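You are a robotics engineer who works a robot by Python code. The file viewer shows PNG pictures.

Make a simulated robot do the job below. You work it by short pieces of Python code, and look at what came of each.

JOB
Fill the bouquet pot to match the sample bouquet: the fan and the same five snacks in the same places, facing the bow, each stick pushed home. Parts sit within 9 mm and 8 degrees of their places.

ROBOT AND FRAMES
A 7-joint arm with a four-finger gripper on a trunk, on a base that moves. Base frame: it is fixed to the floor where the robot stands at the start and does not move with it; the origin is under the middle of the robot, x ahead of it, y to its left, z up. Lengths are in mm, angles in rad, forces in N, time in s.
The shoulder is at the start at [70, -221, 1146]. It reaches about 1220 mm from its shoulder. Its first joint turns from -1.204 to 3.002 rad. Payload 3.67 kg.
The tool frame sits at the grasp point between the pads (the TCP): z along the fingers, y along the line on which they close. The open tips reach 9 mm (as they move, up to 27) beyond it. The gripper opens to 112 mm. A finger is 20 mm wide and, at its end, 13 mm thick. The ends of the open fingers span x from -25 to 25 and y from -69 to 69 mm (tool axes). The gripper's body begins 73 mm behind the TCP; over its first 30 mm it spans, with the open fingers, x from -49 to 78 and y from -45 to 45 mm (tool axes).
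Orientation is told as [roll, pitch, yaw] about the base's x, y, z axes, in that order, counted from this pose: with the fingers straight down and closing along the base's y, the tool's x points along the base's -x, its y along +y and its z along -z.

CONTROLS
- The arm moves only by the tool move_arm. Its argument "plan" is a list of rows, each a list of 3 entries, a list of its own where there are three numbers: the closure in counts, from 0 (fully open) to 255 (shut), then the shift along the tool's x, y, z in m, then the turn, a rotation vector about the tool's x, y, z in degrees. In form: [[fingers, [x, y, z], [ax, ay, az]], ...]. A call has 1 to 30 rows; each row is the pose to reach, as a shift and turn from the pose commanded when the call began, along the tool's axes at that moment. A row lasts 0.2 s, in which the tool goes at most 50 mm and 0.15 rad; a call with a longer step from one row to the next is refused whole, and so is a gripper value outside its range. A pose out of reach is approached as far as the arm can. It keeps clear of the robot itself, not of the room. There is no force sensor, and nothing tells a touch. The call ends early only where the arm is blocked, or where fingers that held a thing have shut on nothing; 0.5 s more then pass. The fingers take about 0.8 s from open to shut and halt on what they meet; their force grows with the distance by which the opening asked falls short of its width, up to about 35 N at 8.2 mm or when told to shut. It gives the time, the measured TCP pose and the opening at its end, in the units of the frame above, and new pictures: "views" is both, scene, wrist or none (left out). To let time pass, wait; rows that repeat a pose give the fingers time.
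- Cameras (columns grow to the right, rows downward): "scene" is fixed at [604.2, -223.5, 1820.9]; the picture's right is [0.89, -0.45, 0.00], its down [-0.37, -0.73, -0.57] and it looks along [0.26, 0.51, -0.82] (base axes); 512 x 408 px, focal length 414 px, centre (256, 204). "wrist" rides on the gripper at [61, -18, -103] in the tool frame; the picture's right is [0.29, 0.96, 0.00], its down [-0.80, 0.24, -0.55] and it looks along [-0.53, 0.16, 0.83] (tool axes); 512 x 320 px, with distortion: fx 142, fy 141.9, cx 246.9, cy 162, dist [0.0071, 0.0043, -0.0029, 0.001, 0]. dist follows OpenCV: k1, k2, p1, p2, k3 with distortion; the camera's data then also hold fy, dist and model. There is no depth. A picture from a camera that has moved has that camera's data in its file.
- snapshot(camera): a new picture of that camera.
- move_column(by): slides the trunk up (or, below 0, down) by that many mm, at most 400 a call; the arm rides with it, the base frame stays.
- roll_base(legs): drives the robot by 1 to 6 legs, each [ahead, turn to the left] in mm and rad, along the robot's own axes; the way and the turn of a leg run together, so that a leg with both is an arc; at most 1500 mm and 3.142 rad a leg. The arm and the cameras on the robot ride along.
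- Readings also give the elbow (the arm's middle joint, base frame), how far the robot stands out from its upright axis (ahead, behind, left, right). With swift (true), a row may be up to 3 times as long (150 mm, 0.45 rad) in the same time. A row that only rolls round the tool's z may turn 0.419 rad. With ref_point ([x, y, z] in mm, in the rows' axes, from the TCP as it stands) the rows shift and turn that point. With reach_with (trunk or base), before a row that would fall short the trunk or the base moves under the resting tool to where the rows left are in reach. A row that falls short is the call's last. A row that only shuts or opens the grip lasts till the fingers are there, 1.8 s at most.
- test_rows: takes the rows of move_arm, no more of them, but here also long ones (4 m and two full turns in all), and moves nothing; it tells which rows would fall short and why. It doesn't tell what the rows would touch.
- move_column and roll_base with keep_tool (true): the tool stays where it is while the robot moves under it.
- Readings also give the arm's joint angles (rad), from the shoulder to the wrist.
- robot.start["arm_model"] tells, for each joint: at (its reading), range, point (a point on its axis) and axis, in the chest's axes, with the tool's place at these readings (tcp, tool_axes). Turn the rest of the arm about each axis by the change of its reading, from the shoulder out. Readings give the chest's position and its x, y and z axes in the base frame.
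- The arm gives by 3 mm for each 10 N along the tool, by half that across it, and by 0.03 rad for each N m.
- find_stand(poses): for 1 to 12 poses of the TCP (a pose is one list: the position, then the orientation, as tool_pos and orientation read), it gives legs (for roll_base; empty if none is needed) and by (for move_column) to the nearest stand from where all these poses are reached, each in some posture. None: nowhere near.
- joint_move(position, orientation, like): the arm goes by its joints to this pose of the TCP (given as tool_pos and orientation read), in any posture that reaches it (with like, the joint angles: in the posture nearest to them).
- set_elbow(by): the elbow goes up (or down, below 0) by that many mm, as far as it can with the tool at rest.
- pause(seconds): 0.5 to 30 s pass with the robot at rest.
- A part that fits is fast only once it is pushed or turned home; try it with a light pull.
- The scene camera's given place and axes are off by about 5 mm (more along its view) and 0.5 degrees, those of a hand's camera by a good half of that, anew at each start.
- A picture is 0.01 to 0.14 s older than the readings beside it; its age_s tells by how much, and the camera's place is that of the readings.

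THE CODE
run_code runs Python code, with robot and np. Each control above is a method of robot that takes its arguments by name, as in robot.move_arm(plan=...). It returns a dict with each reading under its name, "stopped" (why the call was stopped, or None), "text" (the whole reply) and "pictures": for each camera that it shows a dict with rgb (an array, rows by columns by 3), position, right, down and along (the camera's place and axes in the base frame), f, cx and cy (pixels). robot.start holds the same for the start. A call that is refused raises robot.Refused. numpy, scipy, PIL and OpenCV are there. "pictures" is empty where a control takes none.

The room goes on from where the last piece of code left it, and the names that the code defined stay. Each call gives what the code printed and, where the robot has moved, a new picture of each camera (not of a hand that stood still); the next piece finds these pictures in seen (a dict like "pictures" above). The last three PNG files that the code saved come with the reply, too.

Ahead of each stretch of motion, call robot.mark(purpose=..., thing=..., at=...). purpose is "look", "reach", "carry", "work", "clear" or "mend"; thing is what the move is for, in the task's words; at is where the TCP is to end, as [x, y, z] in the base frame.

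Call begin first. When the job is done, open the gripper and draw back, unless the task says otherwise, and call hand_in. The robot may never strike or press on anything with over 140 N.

Request:
begin()

```text
The code runs in /workdir/runs/start0.
time_s: 0.0
tool_pos: [406.3, 352.7, 1167.5]
orientation: [0.001, 0.001, 0.0]
opening: 112.0
joint angles: [2.061, -0.136, 1.679, 1.721, 2.056, 1.532, -1.267]
elbow: [517.1, -114.5, 1388.4]
trunk travel left (down, up): [-594.0, 246.0]
robot x, y, heading: [0.7, 2.0, 0.001]
stands out: [610.0, 280.0, 431.0, 300.0]
chest position: [0.2, 0.2, 1145.4]
chest axes: [[1.0, 0.0, -0.0002], [0.0, 1.0, 0.0], [0.0002, 0.0, 1.0]]
at 0 s; pictures: scene, wrist
```

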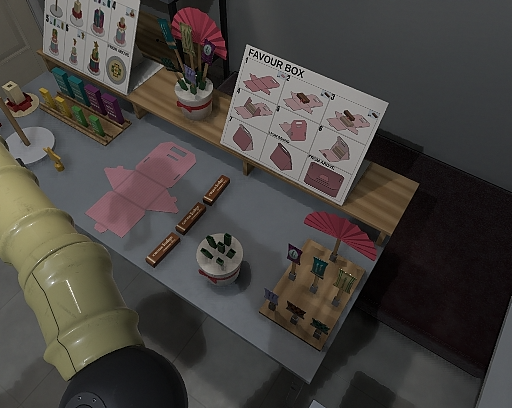

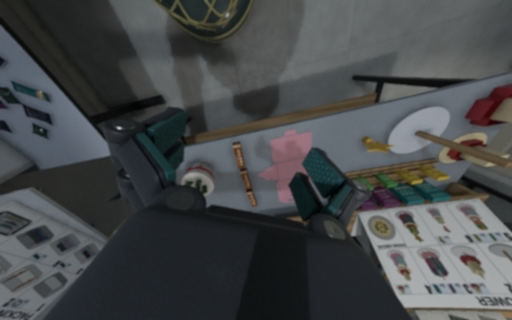

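```python
from PIL import Image
import cv2, json
s=robot.start
print({k:(v if k not in('pictures',) else None) for k,v in s.items()})
for c,p in s['pictures'].items():
    print(c,{k:v for k,v in p.items() if k!='rgb'})
def crop(img,box,sc,name):
    im=Image.fromarray(img).crop(box)
    im=im.resize((int(im.width*sc),int(im.height*sc)),Image.BICUBIC)
    im.save(name)
sc0=s['pictures']['scene']
crop(sc0['rgb'],(0,0,512,408),2.5,'a.png')
crop(sc0['rgb'],(180,190,400,370),6,'b.png')
crop(sc0['rgb'],(140,0,260,130),8,'c.png')
```

```text
{'stopped': None, 'text': 'time_s: 0.0\ntool_pos: [406.3, 352.7, 1167.5]\norientation: [0.001, 0.001, 0.0]\nopening: 112.0\njoint angles: [2.061, -0.136, 1.679, 1.721, 2.056, 1.532, -1.267]\nelbow: [517.1, -114.5, 1388.4]\ntrunk travel left (down, up): [-594.0, 246.0]\nrobot x, y, heading: [0.7, 2.0, 0.001]\nstands out: [610.0, 280.0, 431.0, 300.0]\nchest position: [0.2, 0.2, 1145.4]\nchest axes: [[1.0, 0.0, -0.0002], [0.0, 1.0, 0.0], [0.0002, 0.0, 1.0]]', 'time_s': 0.0, 'tool_pos': [406.3, 352.7, 1167.5], 'orientation': [0.001, 0.001, 0.0], 'opening': 112.0, 'joint angles': [2.061, -0.136, 1.679, 1.721, 2.056, 1.532, -1.267], 'elbow': [517.1, -114.5, 1388.4], 'trunk travel left (down, up)': [-594.0, 246.0], 'robot x, y, heading': [0.7, 2.0, 0.001], 'stands out': [610.0, 280.0, 431.0, 300.0], 'chest position': [0.2, 0.2, 1145.4], 'chest axes': [[1.0, 0.0, -0.0002], [0.0, 1.0, 0.0], [0.0002, 0.0, 1.0]], 'pictures': None, 'arm_model': {'at': [2.06141, -0.13544, 1.67813, 1.72037, 2.05582, 1.53205, -1.26798], 'range': [[-1.15192, 2.96706], [-0.40143, 2.56563], [-2.56563, 2.56563], [0.03491, 2.51327], [-2.86234, 2.86234], [-2.00713, 2.00713], [-3.00197, 3.00197]], 'point': [[69.8, -136.1, 0.1], [69.8, -221.5, 0.1], [206.1, -200.4, 72.9], [518.1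, -115.2, 244.0], [503.1, 41.6, 255.2], [406.1, 353.0, 242.6], [406.1, 353.0, 187.6]], 'axis': [[0.0, -1.0, 0.0], [0.4713, 0.0, -0.882], [0.8739, 0.135, 0.4669], [-0.4558, -0.1062, 0.8837], [-0.2972, 0.954, -0.0386], [-0.9547, -0.2975, -0.0006], [0.0005, 0.0003, -1.0]], 'slides': [False, False, False, False, False, False, False], 'tcp': [406.2, 353.0, 21.1], 'tool_axes': [[-1.0, 0.0008, -0.0005], [0.0008, 1.0, 0.0003], [0.0005, 0.0003, -1.0]]}}
scene {'position': array([ 604.2, -223.5, 1820.9]), 'right': array([ 0.8906, -0.4547,  0.    ]), 'down': array([-0.3733, -0.7311, -0.5711]), 'along': array([ 0.2597,  0.5087, -0.8209]), 'f': 413.8, 'cx': 256.0, 'cy': 204.0, 'age_s': 0.087}
wrist {'position': array([ 345.1,  333.3, 1271.2]), 'right': array([-0.2881,  0.9576,  0.0027]), 'down': array([0.7978, 0.2385, 0.5538]), 'along': array([ 0.5297,  0.1617, -0.8327]), 'f': 142.0, 'cx': 246.9, 'cy': 162.0, 'fy': 141.9, 'dist': array([ 0.0071,  0.0043, -0.0029,  0.001 ,  0.    ]), 'model': 'radial', 'age_s': 0.094}
at 0 s; pictures: a.png, b.png, c.png
```

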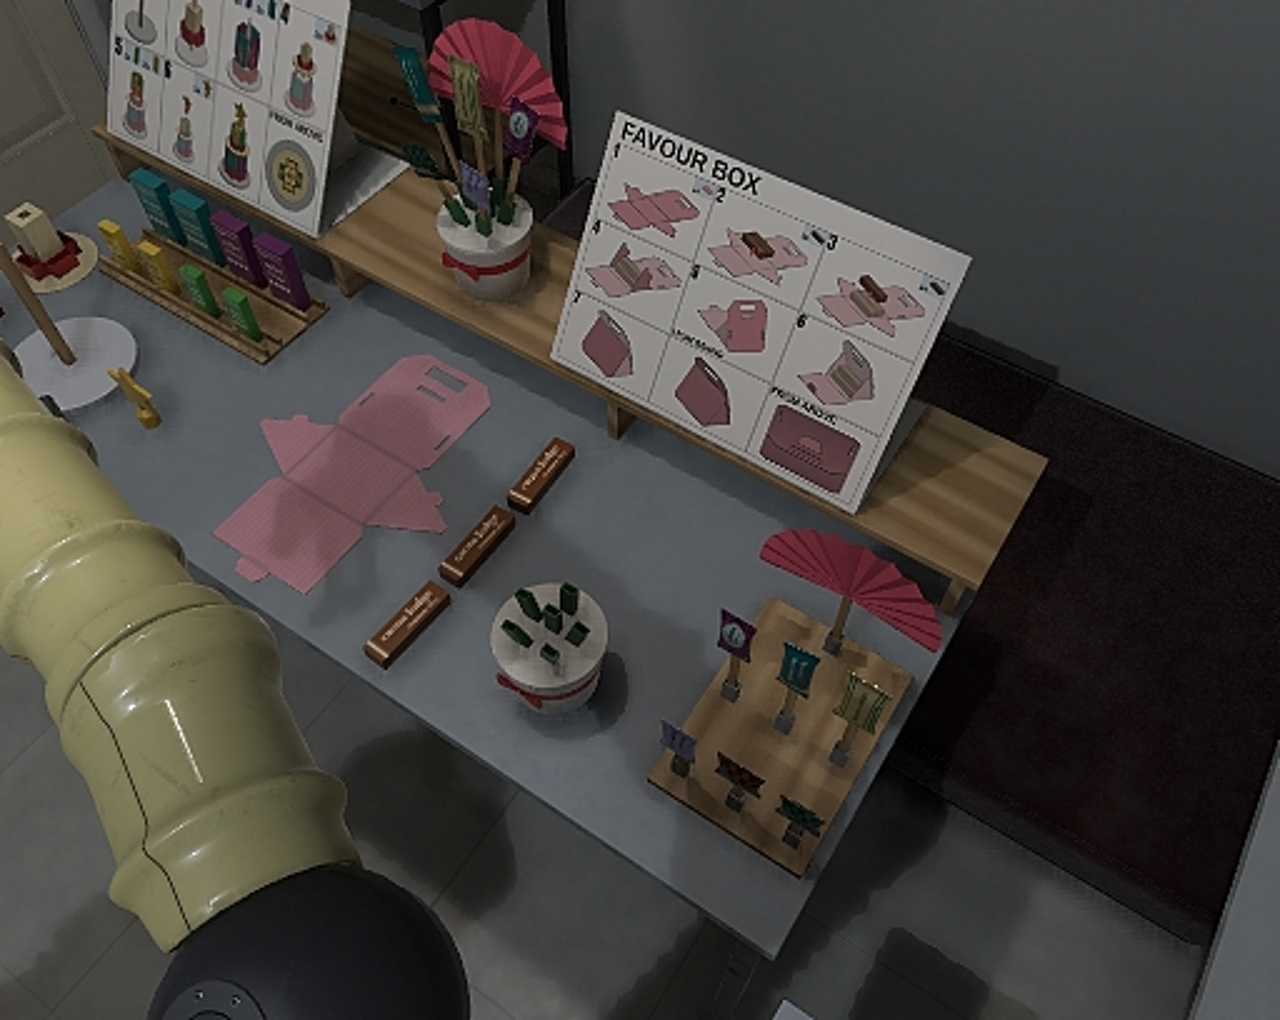

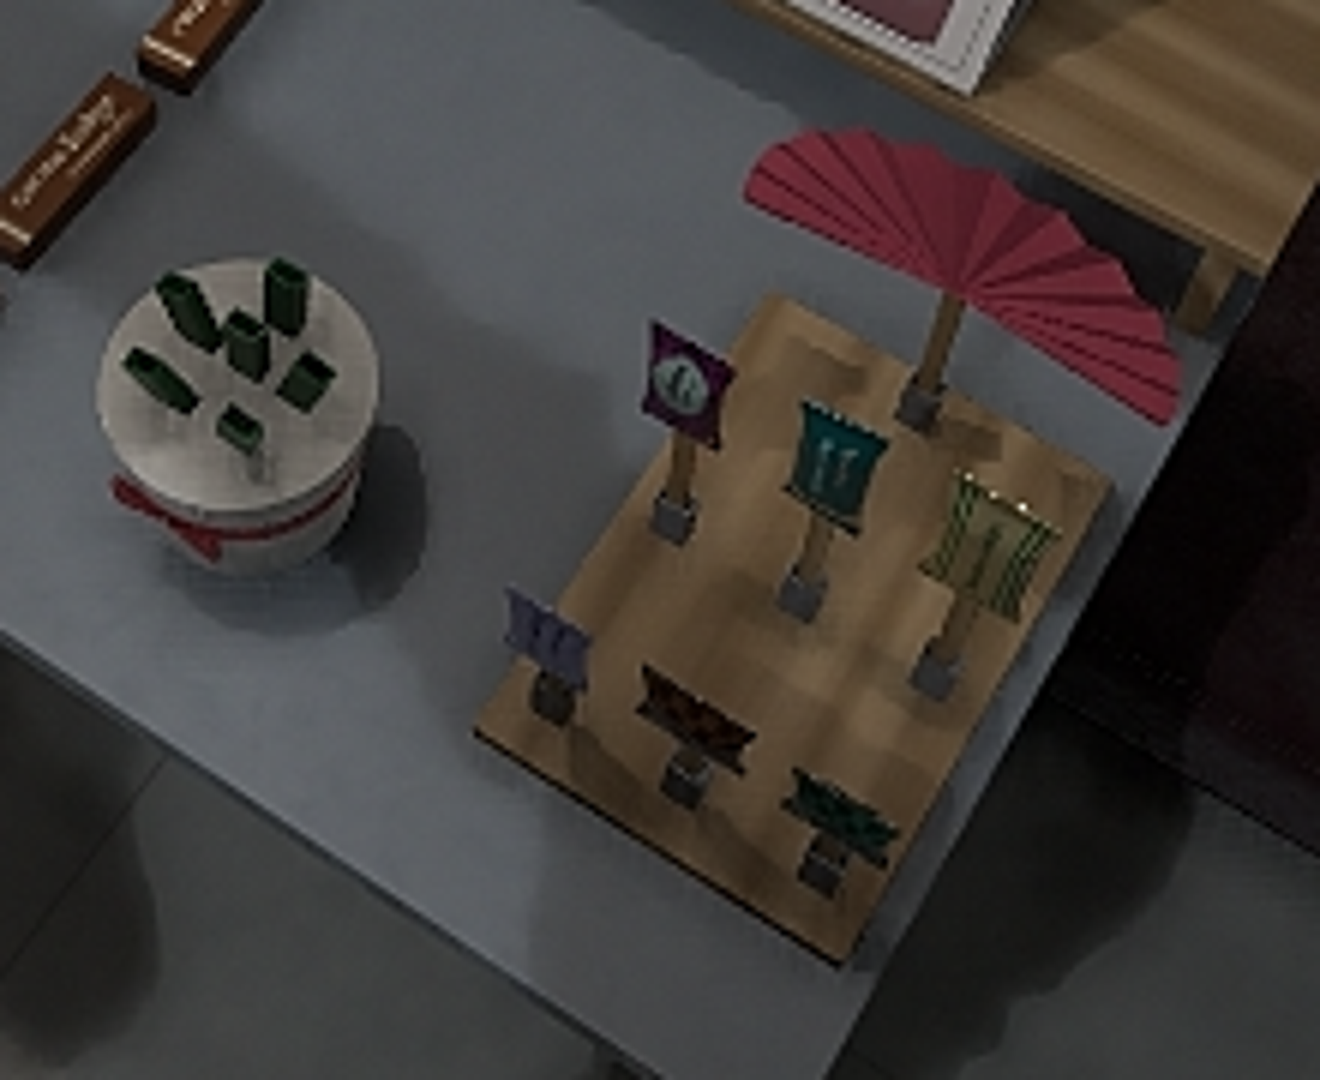

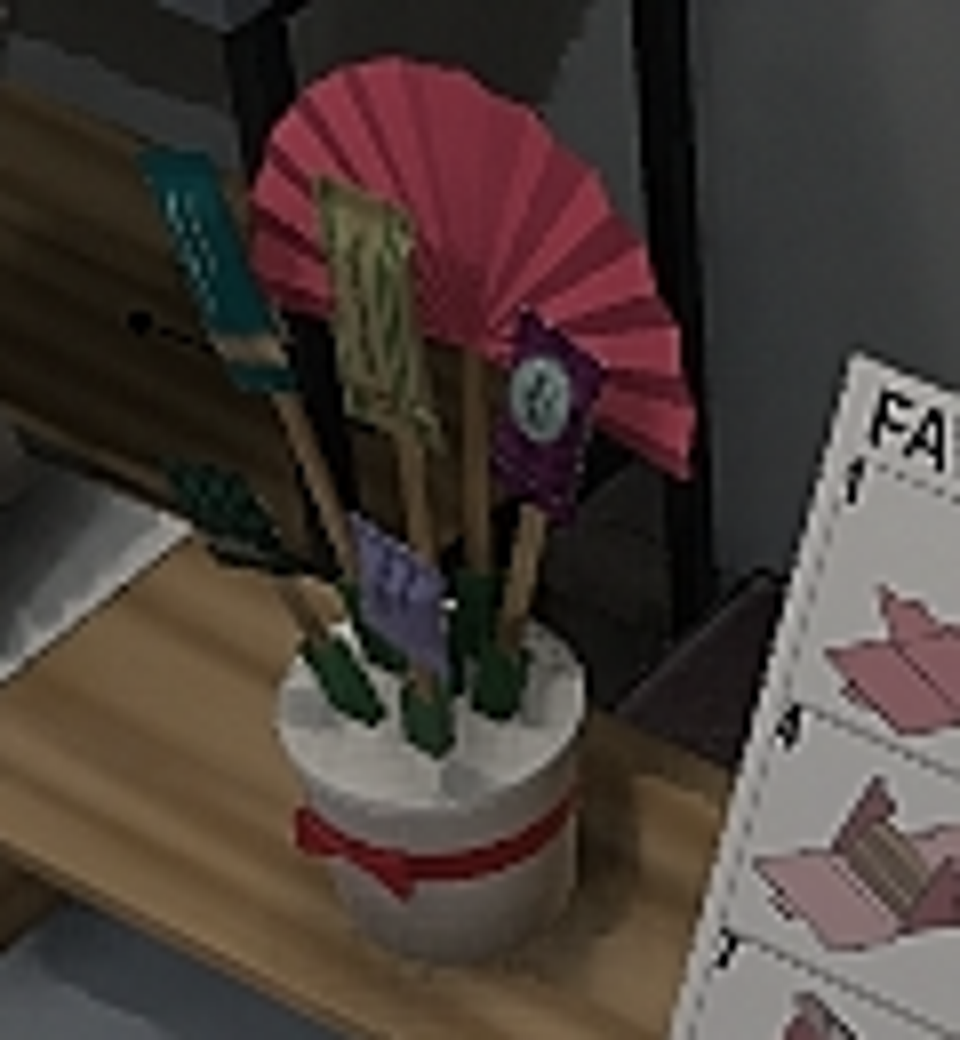

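```python
def avg(cam,n=12):
    ims=[]
    for i in range(n):
        r=robot.snapshot(camera=cam)
        p=r['pictures'][cam]
        ims.append(p['rgb'].astype(float))
    p=dict(p); p['f32']=np.mean(ims,0); p['rgb']=np.clip(p['f32']+.5,0,255).astype(np.uint8)
    p['sd']=np.std(ims,0).mean()
    return p
S0=avg('scene'); W0=avg('wrist')
print(S0['sd'],W0['sd'])
def crop(p,box,sc,name,gam=0.75,grid=0):
    img=p['f32'] if isinstance(p,dict) and 'f32' in p else (p['rgb'] if isinstance(p,dict) else p)
    img=np.asarray(img,np.float32)[box[1]:box[3],box[0]:box[2]]
    img=cv2.resize(img,None,fx=sc,fy=sc,interpolation=cv2.INTER_CUBIC)
    img=(255*np.clip(img/255,0,1)**gam).astype(np.uint8)
    if grid:
        for u in range((box[0]//grid+1)*grid,box[2],grid):
            x=int((u-box[0]+.5)*sc); cv2.line(img,(x,0),(x,8),(255,255,0),1); cv2.putText(img,str(u),(x-12,20),0,0.4,(255,255,0),1)
        for v in range((box[1]//grid+1)*grid,box[3],grid):
            y=int((v-box[1]+.5)*sc); cv2.line(img,(0,y),(8,y),(255,255,0),1); cv2.putText(img,str(v),(10,y+4),0,0.4,(255,255,0),1)
    if name: Image.fromarray(img).save(name)
    return img
crop(W0,(0,0,512,320),3,'a.png')
crop(S0,(188,225,252,290),16,'b.png',grid=5)
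crop(S0,(150,0,240,125),9,'c.png',grid=10)
```

```text
0.7139117807409446 3.0915487464597056
at 0 s; pictures: a.png, b.png, c.png
```

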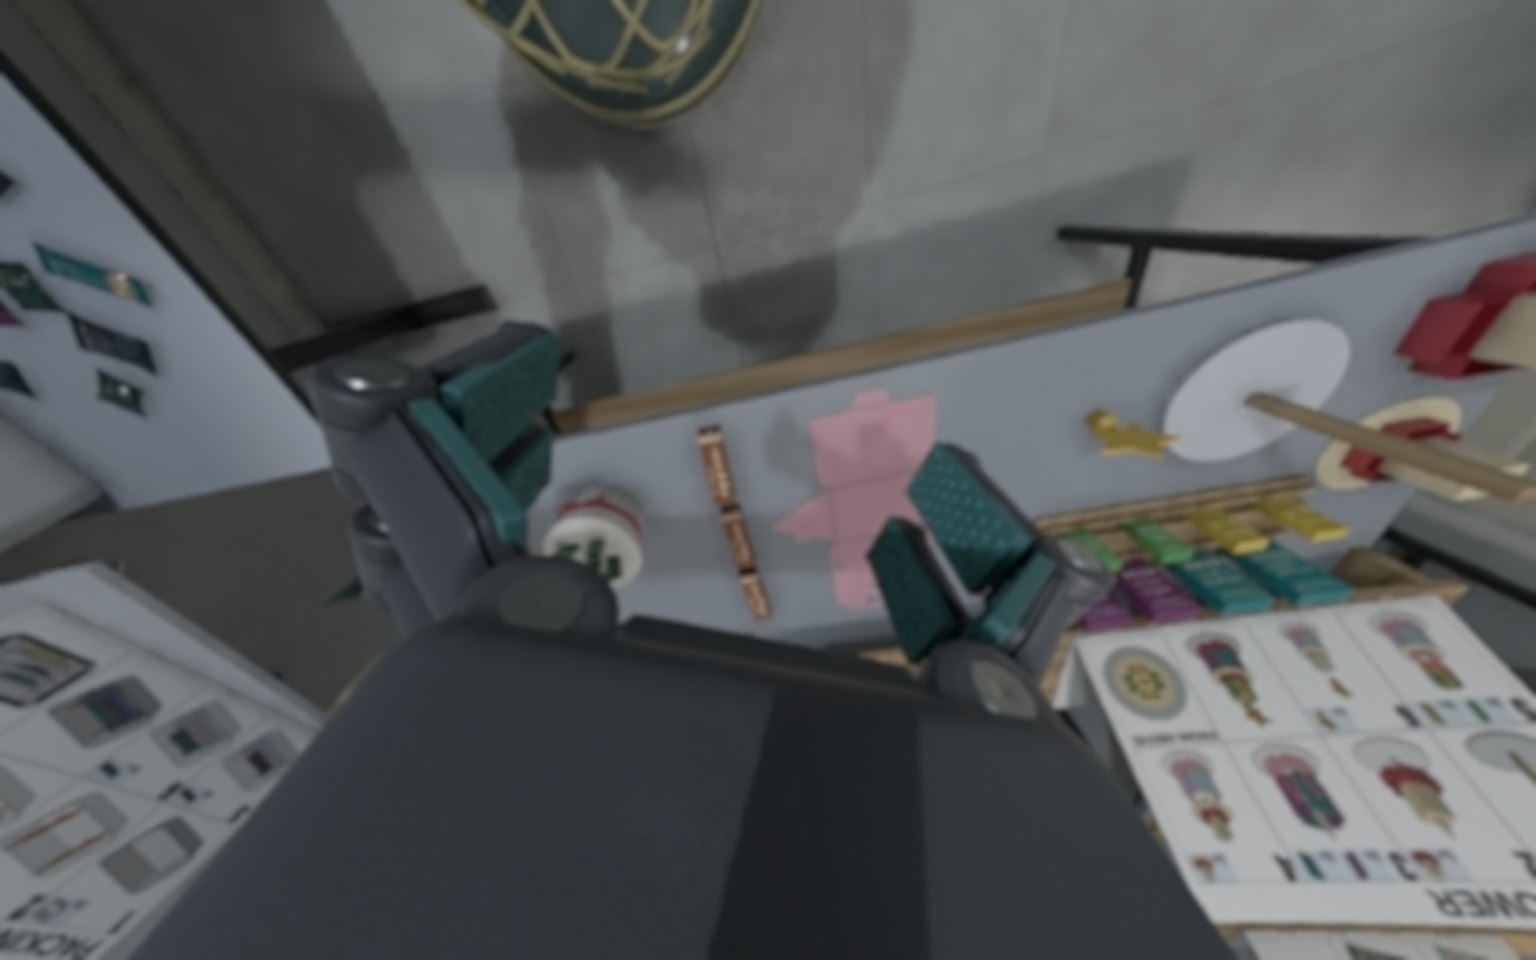

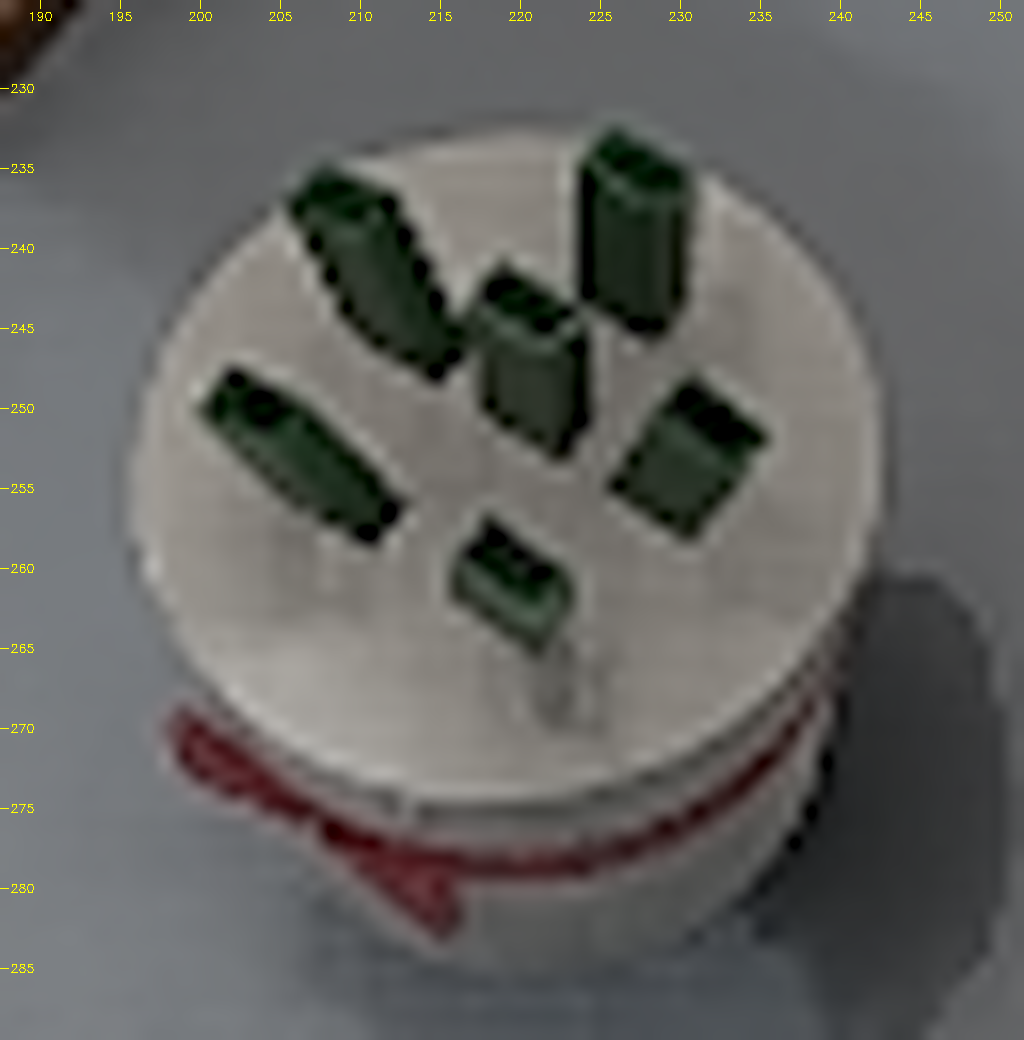

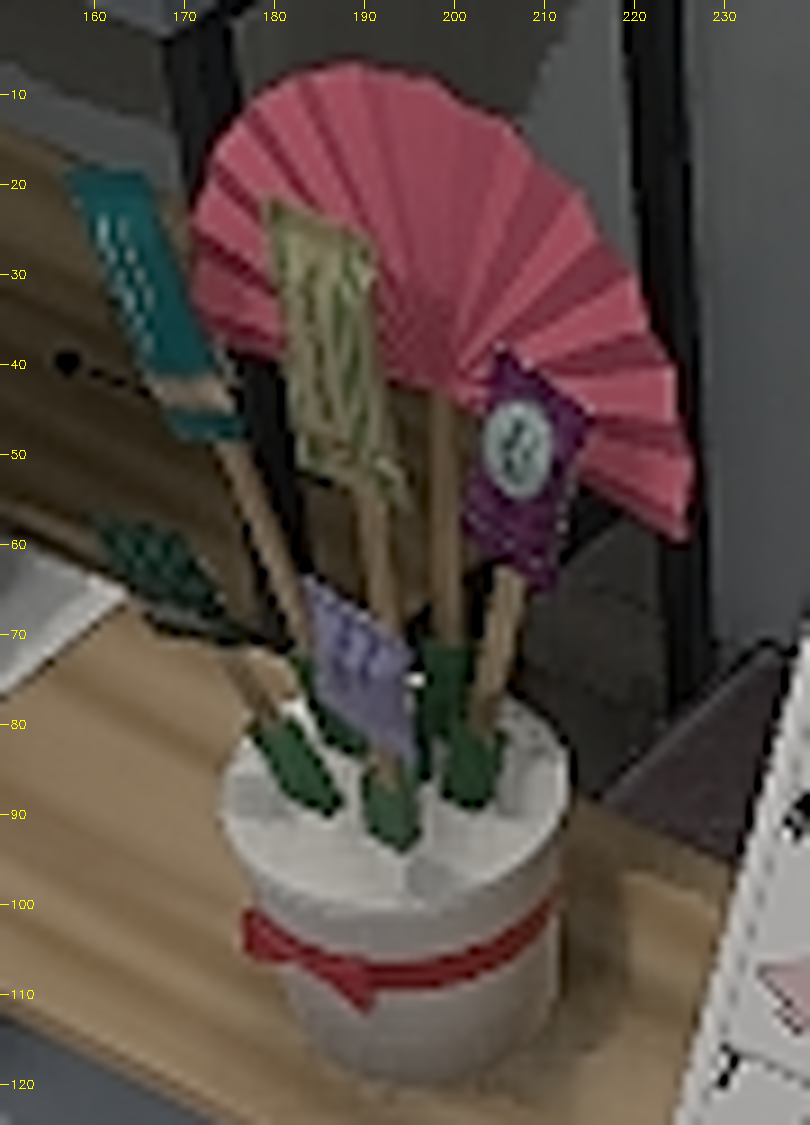

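```python
from scipy.spatial.transform import Rotation as Rot
from scipy.optimize import least_squares
np.set_printoptions(precision=2,suppress=True,linewidth=160)
def camR(p): return np.array([p['right'],p['down'],p['along']])
def ray(p,uv):
    uv=np.array(uv,float)
    if 'dist' in p:
        K=np.array([[p['f'],0,p['cx']],[0,p['fy'],p['cy']],[0,0,1]])
        n=cv2.undistortPointsIter(uv.reshape(1,1,2),K,np.array(p['dist']),None,None,(3,50,1e-9)).ravel()
    else: n=np.array([(uv[0]-p['cx'])/p['f'],(uv[1]-p['cy'])/p['f']])
    d=camR(p).T@np.array([n[0],n[1],1]); return np.array(p['position'],float),d/np.linalg.norm(d)
def proj(p,X):
    X=np.atleast_2d(np.array(X,float)); c=(X-p['position'])@camR(p).T
    x=c[:,0]/c[:,2]; y=c[:,1]/c[:,2]
    if 'dist' in p:
        k1,k2,p1,p2,k3=p['dist']; r2=x*x+y*y; rad=1+k1*r2+k2*r2*r2+k3*r2**3
        x,y=x*rad+2*p1*x*y+p2*(r2+2*x*x), y*rad+p1*(r2+2*y*y)+2*p2*x*y
        return np.stack([p['f']*x+p['cx'],p['fy']*y+p['cy']],1)
    return np.stack([p['f']*x+p['cx'],p['f']*y+p['cy']],1)
def tri(obs):
    A=np.zeros((3,3));b=np.zeros(3)
    for p,uv in obs:
        o,d=ray(p,uv); M=np.eye(3)-np.outer(d,d); A+=M; b+=M@o
    X=np.linalg.solve(A,b)
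    return X,[ (proj(p,X)[0]-uv).round(2) for p,uv in obs]
def onz(p,uv,z):
    o,d=ray(p,uv); return o+d*(z-o[2])/d[2]
for a,b in [((215,533),(937,397)),((303,592),(811,420)),((445,531),(775,527)),((549,634),(593,548))]:
    print(tri([(S0,np.array(a)/2.5-.5),(W0,np.array(b)/3-.5)]))
crop(S0,(250,200,390,360),7,'a.png',grid=10)
crop(W0,(170,120,330,220),9,'b.png',grid=10)
crop(S0,(70,130,250,280),7,'c.png',grid=10)
```

```text
(array([461.72, 609.41, 797.73]), [array([-0.07,  0.94]), array([0.47, 0.66])])
(array([530.42, 478.75, 802.26]), [array([-0.38,  1.49]), array([0.57, 1.07])])
(array([706.79, 494.89, 788.31]), [array([-0.03,  0.85]), array([0.34, 0.48])])
(array([744.83, 263.56, 873.02]), [array([-0.58,  2.6 ]), array([0.93, 1.57])])
at 0 s; pictures: a.png, b.png, c.png
```

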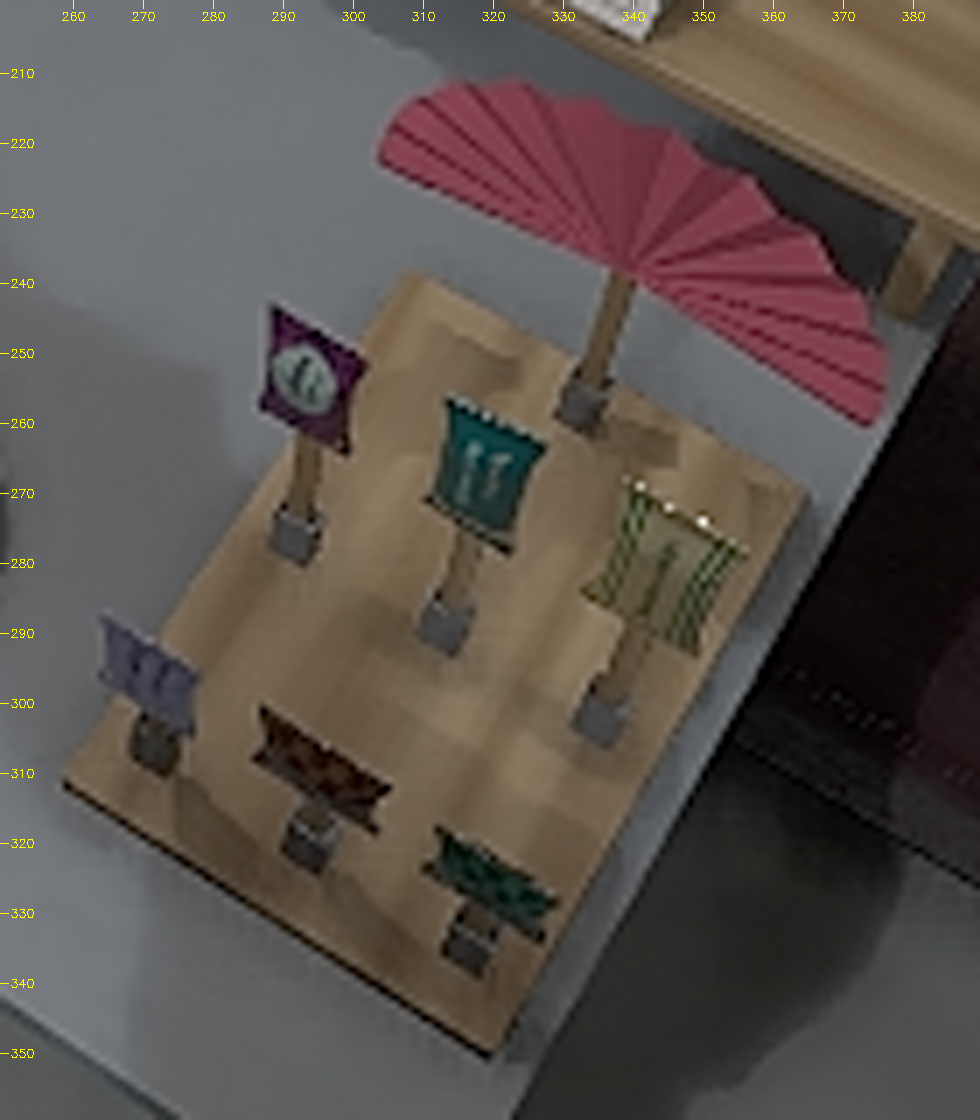

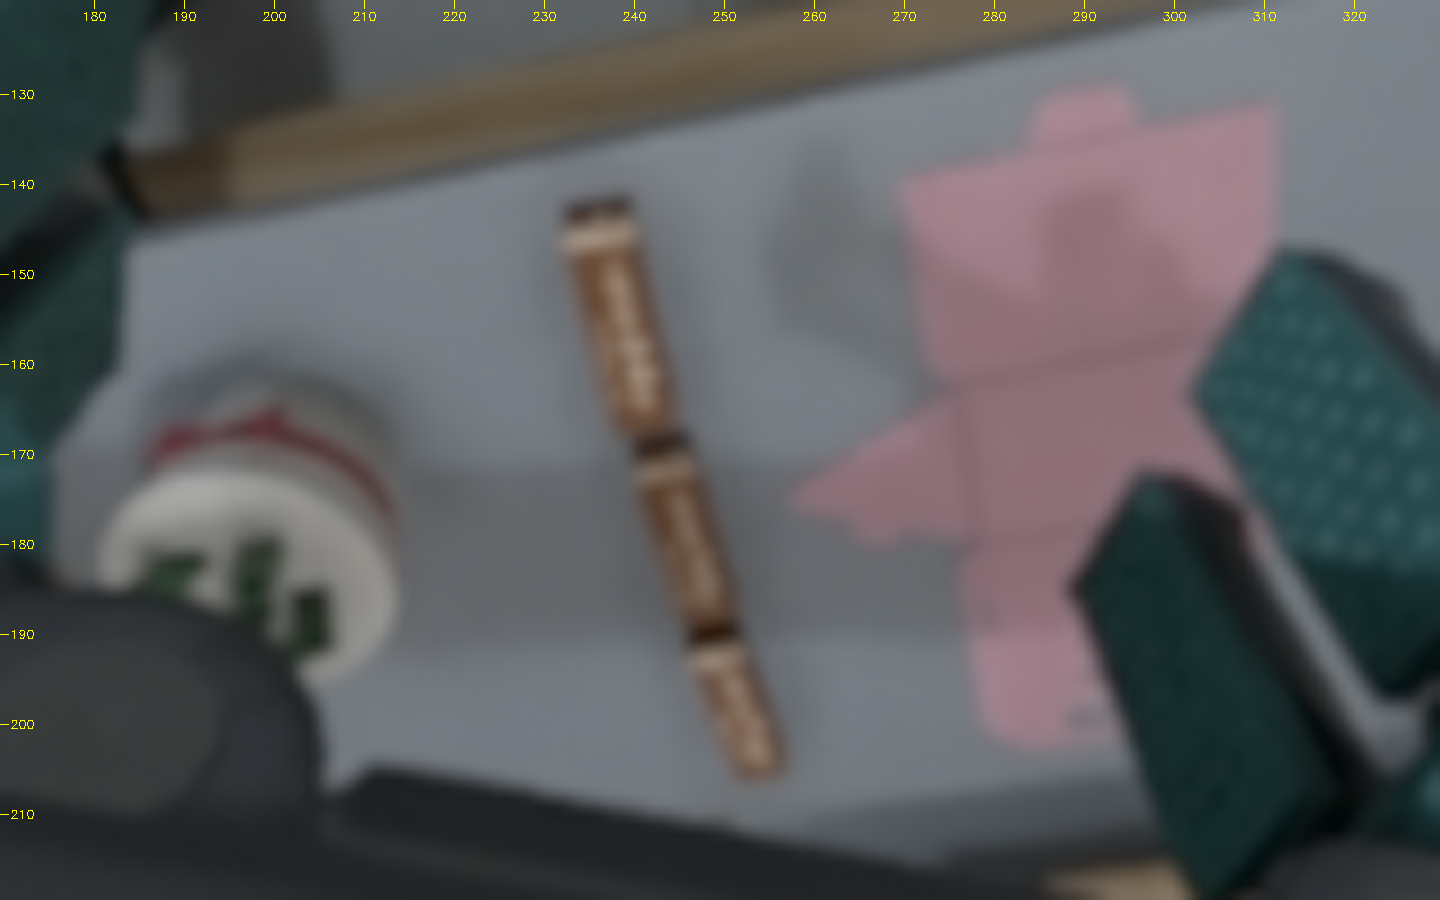

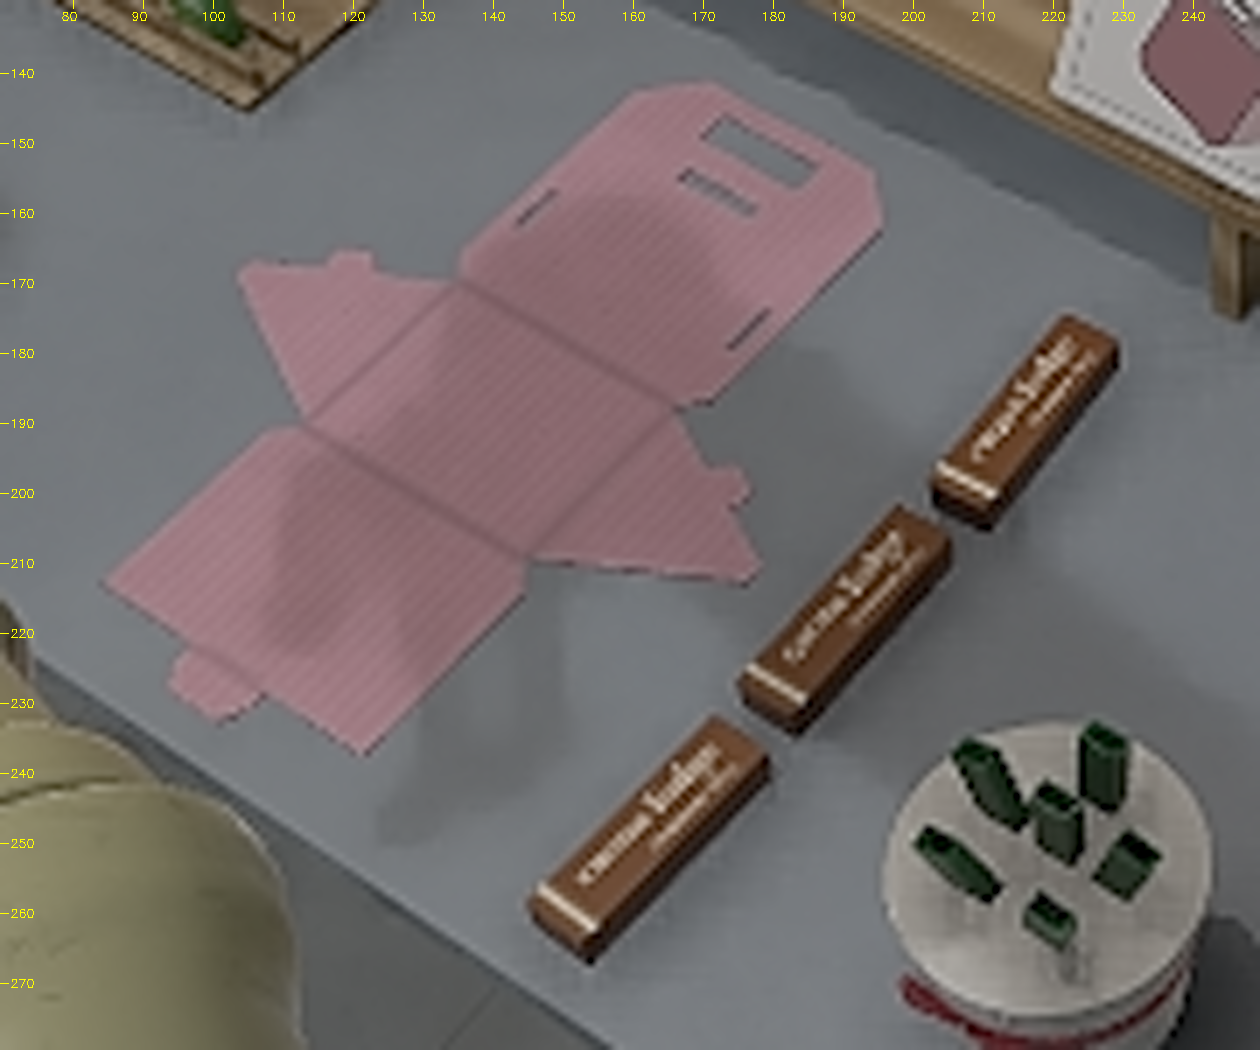

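```python
def ortho(p,O,ex,ey,w,h,sc,gam=.75):
    # picture of plane O+a*ex+b*ey, a in w range, b in h range (b up)
    a=np.arange(w[0],w[1],1/sc); b=np.arange(h[1],h[0],-1/sc)
    A,B=np.meshgrid(a,b); X=np.array(O)+A[...,None]*np.array(ex)+B[...,None]*np.array(ey)
    uv=proj(p,X.reshape(-1,3)).reshape(A.shape+(2,)).astype(np.float32)
    img=np.asarray(p.get('f32',p['rgb']),np.float32)
    o=cv2.remap(img,uv[...,0],uv[...,1],cv2.INTER_CUBIC)
    return (255*np.clip(o/255,0,1)**gam).astype(np.uint8)
o=ortho(S0,(0,0,795),(1,0,0),(0,1,0),(200,1400),(-300,1100),0.9)
for x in range(200,1400,100):
    cv2.line(o,(int((x-200)*.9),0),(int((x-200)*.9),o.shape[0]),(255,255,0),1); cv2.putText(o,str(x),(int((x-200)*.9),15),0,.5,(255,255,0))
for y in range(-300,1100,100):
    cv2.line(o,(0,int((1100-y)*.9)),(o.shape[1],int((1100-y)*.9)),(255,255,0),1); cv2.putText(o,str(y),(0,int((1100-y)*.9)),0,.5,(255,255,0))
Image.fromarray(o).save('a.png')
for n,uv in dict(c1=(258.5,311),c2=(319.5,350),c3=(365,269.5),c4=(308,238.5),fan=(332.5,259.5),pur=(291.5,278),teal=(313,290.5),lime=(335.3,303.5),lil=(271.5,308),brown=(293.5,322),grn=(316.3,336.5)).items():
    print(n,onz(S0,uv,803))
print(onz(S0,(310,383),795),onz(S0,(157,280),795),onz(S0,(75,223),795))
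```

```text
c1 [781.34 109.54 803.  ]
c2 [867.69 -43.32 803.  ]
c3 [1090.31   81.66  803.  ]
c4 [1003.26  234.29  803.  ]
fan [1028.69  146.89  803.  ]
pur [901.23 150.29 803.  ]
teal [933.67  93.94 803.  ]
lime [966.02  37.57 803.  ]
lil [814.48 101.49 803.  ]
brown [846.28  44.5  803.  ]
grn [877.95 -12.23 803.  ]
[810.2  -95.63 795.  ] [579.89 311.96 795.  ] [426.18 592.77 795.  ]
at 0 s; pictures: a.png
```

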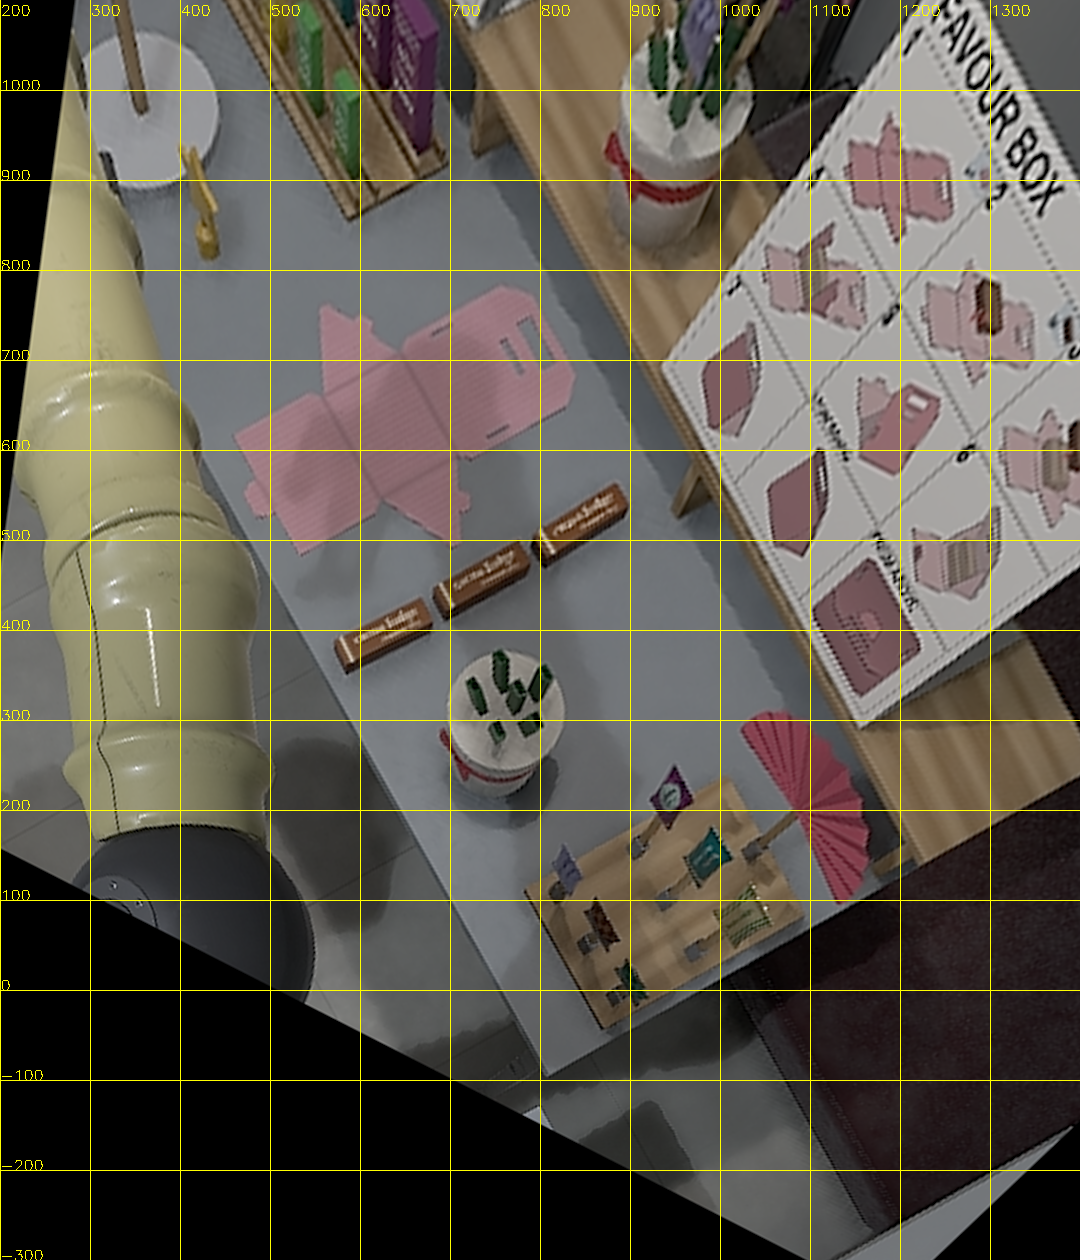

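```python
TH=np.radians(29.3); U=np.array([np.cos(TH),np.sin(TH),0]); V=np.array([-np.sin(TH),np.cos(TH),0]); Z=np.array([0,0,1.])
def uvz(X): X=np.array(X); return np.stack([X@U,X@V,X@Z],-1)
def xyz(u,v,z): return u*U+v*V+z*Z
rack={n:onz(S0,uv,803) for n,uv in dict(fan=(332.5,259.5),pur=(291.5,278),teal=(313,290.5),lime=(335.3,303.5),lil=(271.5,308),brown=(293.5,322),grn=(316.3,336.5)).items()}
ims=[]
for n,P in rack.items():
    print(n,uvz(P))
    w=105 if n=='fan' else 35
    o=ortho(S0,(P[0],P[1],0),-V,Z,(-w,w),(780,1100),3).copy()
    for z in range(800,1100,20):
        y=int((1100-z)*3); cv2.line(o,(0,y),(10,y),(255,255,0)); cv2.putText(o,str(z),(10,y+4),0,.35,(255,255,0))
    ims.append(o)
Image.fromarray(np.hstack(ims)).save('a.png')
R0=np.diag([-1.,1,-1])
def ori2R(o): return Rot.from_euler('xyz',o).as_matrix()@R0
def R2ori(R): return Rot.from_matrix(R@R0.T).as_euler('xyz')
Rt=ori2R([0,0,TH-np.pi/2]); print(Rt)
R=ori2R(s['orientation']); P=np.array(s['tool_pos'])
r=robot.test_rows(plan=[[0,list(R.T@(np.array([745,263,1100])-P)/1000),list(np.degrees(Rot.from_matrix(R.T@Rt).as_rotvec()))],[0,list(R.T@(np.array([1029,147,1060])-P)/1000),list(np.degrees(Rot.from_matrix(R.T@Rt).as_rotvec()))]])
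print(r)
print(robot.find_stand(poses=[[1029,147,1030,0,0,-1.06],[1029,147,1180,0,0,-1.06],[745,263,1100,0,0,-1.06]]))
print(uvz(onz(W0,(108,140),795)),uvz(onz(W0,(0,23),795)))
```

```text
fan [ 968.98 -375.32  803.  ]
pur [ 859.48 -309.99  803.  ]
teal [ 860.2  -374.99  803.  ]
lime [ 860.83 -439.99  803.  ]
lil [ 759.95 -310.09  803.  ]
brown [ 759.79 -375.35  803.  ]
grn [ 759.65 -440.32  803.  ]
[[-0.49  0.87  0.  ]
 [ 0.87  0.49  0.  ]
 [ 0.    0.   -1.  ]]
{'stopped': None, 'text': 'would fall short: row 2 (row 2: the arm is stretched; short by 47.0 mm and 0.0 rad; no clear posture reaches the last pose from here; it does with the base 200.0 mm ahead and 0.0 to the left; it does with the tool turned by [0.262, -0.454, 0.0] rad about the base axes; with reach_with the robot looks for a place from which the rows are in reach)', 'would fall short': 'row 2 (row 2: the arm is stretched; short by 47.0 mm and 0.0 rad; no clear posture reaches the last pose from here; it does with the base 200.0 mm ahead and 0.0 to the left; it does with the tool turned by [0.262, -0.454, 0.0] rad about the base axes; with reach_with the robot looks for a place from which the rows are in reach)', 'pictures': {}}
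{'stopped': None, 'text': 'legs: [[0.0, 0.588], [270.4, 0.0], [0.0, -0.588]]\nby: 0.0', 'legs': [[0.0, 0.588], [270.4, 0.0], [0.0, -0.588]], 'by': 0.0, 'pictures': {}}
[ 571.75 -415.77  795.  ] [ 270.77 -424.78  795.  ]
at 0 s; pictures: scene, wrist, a.png
```

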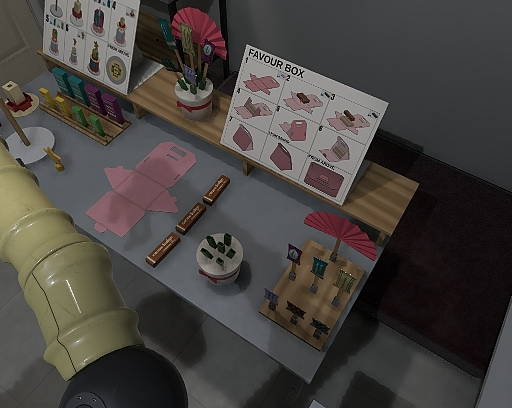

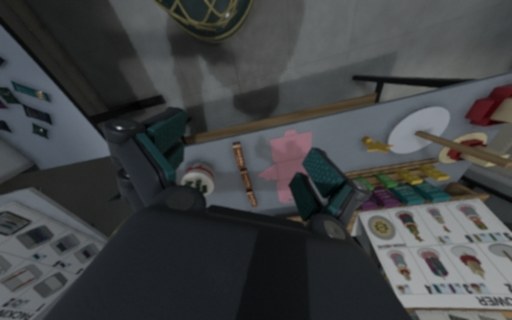

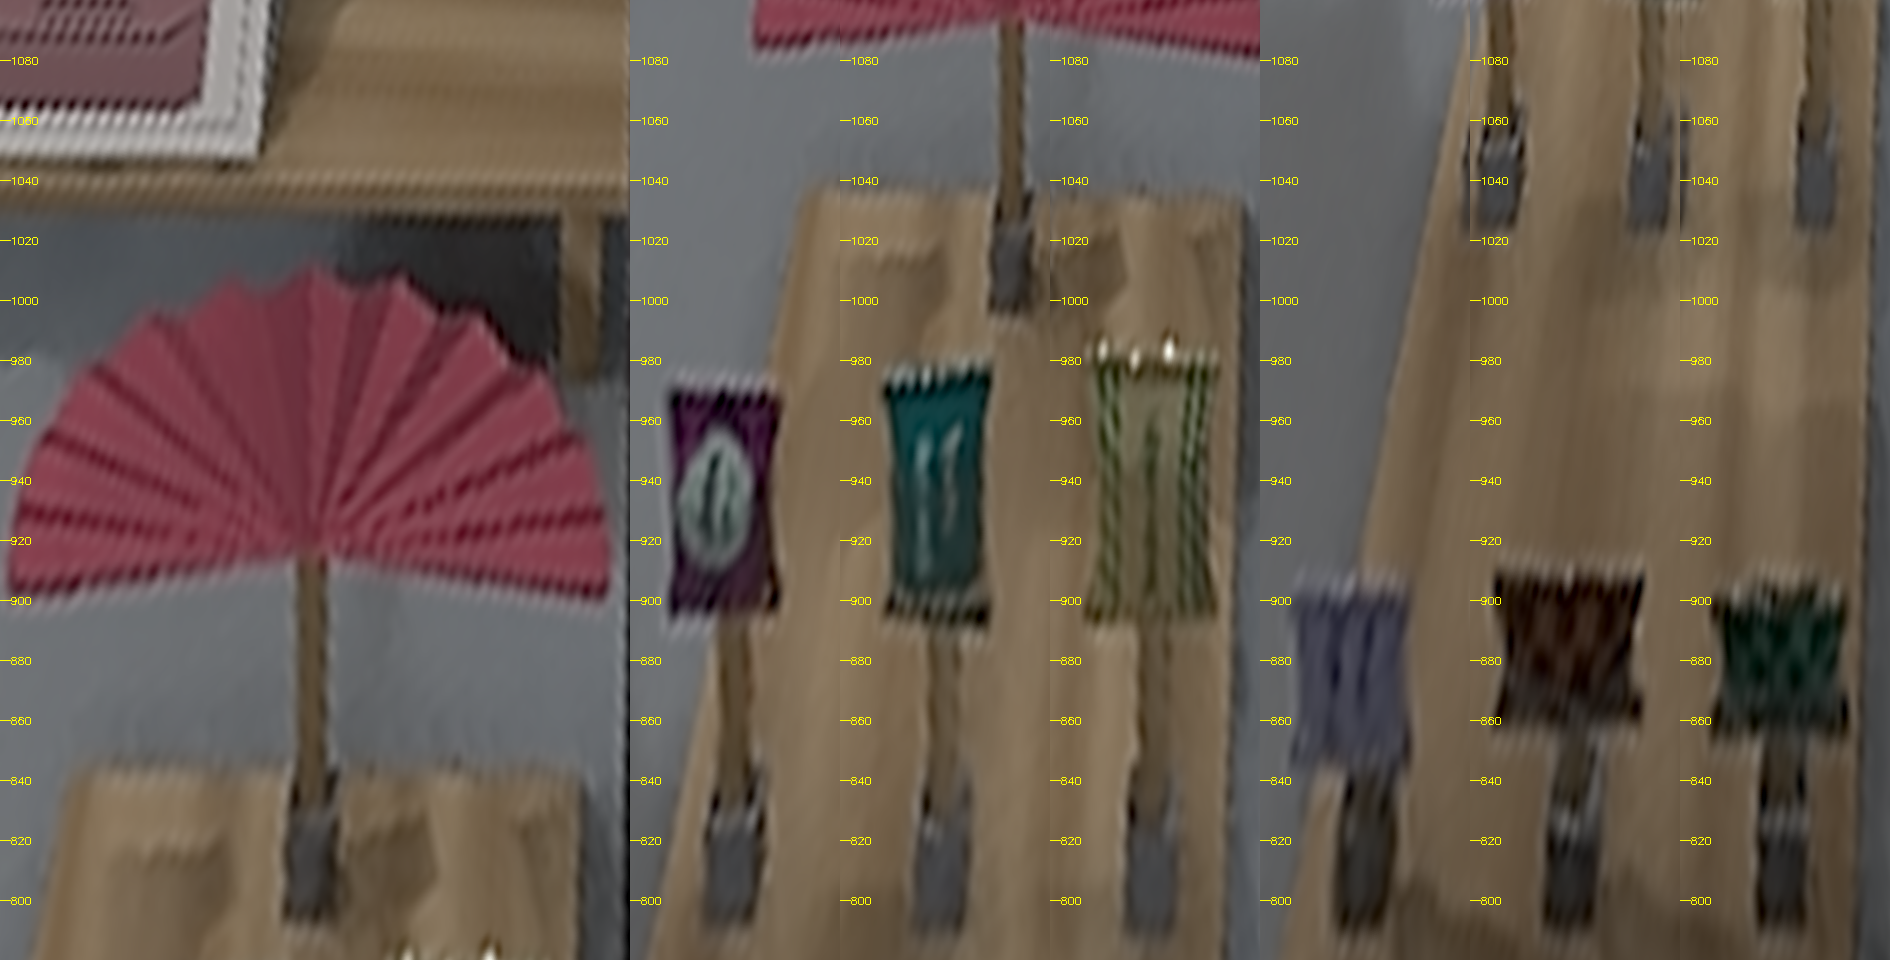

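```python
AM=s['arm_model']
def fk(q,base=(0,0,0),cz=1145.4):
    T=np.eye(4); pts=[]
    B=np.eye(4); B[:3,:3]=Rot.from_euler('z',base[2]).as_matrix(); B[:3,3]=[base[0],base[1],cz]
    for i in range(7):
        a=np.array(AM['axis'][i]); a=a/np.linalg.norm(a); p=np.array(AM['point'][i])
        pts.append((B@T@np.r_[p,1])[:3])
        R=Rot.from_rotvec(a*(q[i]-AM['at'][i])).as_matrix()
        M=np.eye(4); M[:3,:3]=R; M[:3,3]=p-R@p; T=T@M
    T=B@T
    return (T@np.r_[AM['tcp'],1])[:3], T[:3,:3]@np.array(AM['tool_axes']).T, np.array(pts)
lo,hi=np.array(AM['range']).T
def ik_track(q,P,R,base,cz=1145.4,n=20):
    q=np.array(q,float); P0,R0_,_=fk(q,base,cz); rv=Rot.from_matrix(R@R0_.T).as_rotvec()
    for t in np.r_[np.linspace(0,1,n)[1:],1,1]:
        Pt=P0+(P-P0)*t; Rt=Rot.from_rotvec(rv*t).as_matrix()@R0_
        def e(q):
            p,r,_=fk(q,base,cz); return np.r_[(p-Pt)/300,Rot.from_matrix(r@Rt.T).as_rotvec()]
        e0=e(q); J=np.array([(e(q+d*1e-5)-e0)/1e-5 for d in np.eye(7)]).T
        q=np.clip(q-J.T@np.linalg.solve(J@J.T+1e-4*np.eye(6),e0),lo,hi)
    return q,np.linalg.norm(e(q))
def segd(a,b,c,d):
    t=np.linspace(0,1,40)[:,None]; A=a+(b-a)*t; C=c+(d-c)*t
    return np.linalg.norm(A[:,None]-C[None],axis=2).min()
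q0=np.array(s['joint angles']); print(fk(q0)[2])
for base in [(0,0,.51),(0,0,1.0),(100,60,.51),(60,130,1.0),(20,200,1.0),(0,250,.6),(0,300,.9),(-50,350,.7)]:
    out=[]
    q=q0
    for P in [np.array([745,263,1100.]),np.array([1029,147,1000.]),np.array([1029,147,1130.]),np.array([745,263,1100.])]:
        q,e=ik_track(q,P,Rt,base); p,r,pts=fk(q,base)
        tgt=np.array([745,263,900.])
        out.append((round(e,3),round(segd(pts[3],pts[5],S0['position'],tgt))))
    print(base,uvz(pts[1]),uvz(pts[3]),q,out)
```

```text
[[  69.8  -136.1  1145.5 ]
 [  69.8  -221.5  1145.5 ]
 [ 206.12 -200.31 1218.24]
 [ 518.13 -114.92 1389.22]
 [ 502.91   41.86 1400.46]
 [ 405.45  353.12 1387.97]
 [ 405.41  353.13 1332.97]]
(0, 0, 0.51) [  69.49 -221.6  1145.5 ] [ 467.99 -503.06 1329.18] [ 2.03  0.64  1.27  1.64  1.93  1.53 -0.63] [(np.float64(0.0), 22), (np.float64(0.0), 181), (np.float64(0.0), 145), (np.float64(0.0), 22)]
(0, 0, 1.0) [ 165.61 -162.82 1145.5 ] [ 523.82 -532.68 1226.99] [ 2.16  1.32  1.24  1.91  1.79  1.75 -0.49] [(np.float64(0.0), 46), (np.float64(0.0), 217), (np.float64(0.0), 196), (np.float64(0.0), 46)]
(100, 60, 0.51) [ 186.06 -218.21 1145.5 ] [ 537.33 -551.53 1338.56] [ 2.1   0.76  1.27  1.95  1.95  1.51 -0.45] [(np.float64(0.0), 62), (np.float64(0.0), 237), (np.float64(0.0), 214), (np.float64(0.0), 62)]
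(60, 130, 1.0) [ 281.55  -78.81 1145.5 ] [ 550.43 -525.31 1155.42] [ 2.22  1.58  1.33  2.18  1.8   1.91 -0.45] [(np.float64(0.0), 51), (np.float64(0.0), 224), (np.float64(0.0), 208), (np.float64(0.0), 51)]
(20, 200, 1.0) [ 280.92    1.81 1145.5 ] [ 499.66 -470.56 1117.61] [ 2.19  1.72  1.41  2.14  1.75  2.   -0.61] [(np.float64(0.0), 20), (np.float64(0.0), 186), (np.float64(0.009), 164), (np.float64(0.0), 20)]
(0, 250, 0.6) [ 211.48    3.56 1145.5 ] [ 431.35 -459.16 1241.92] [ 2.12  1.24  1.29  1.98  1.82  1.72 -0.75] [(np.float64(0.0), 10), (np.float64(0.0), 145), (np.float64(0.0), 114), (np.float64(0.0), 11)]
(0, 300, 0.9) [ 295.34   83.09 1145.5 ] [ 448.8  -413.72 1108.17] [ 2.17  1.75  1.44  2.11  1.73  2.01 -0.79] [(np.float64(0.017), 15), (np.float64(0.0), 142), (np.float64(0.0), 117), (np.float64(0.015), 15)]
(-50, 350, 0.7) [ 237.77  125.21 1145.5 ] [ 388.19 -373.29 1170.61] [ 2.15  1.53  1.33  1.94  1.72  1.88 -0.94] [(np.float64(0.0), 45), (np.float64(0.0), 85), (np.float64(0.0), 50), (np.float64(0.0), 45)]
at 0 s; pictures: none, as the robot has not moved
```

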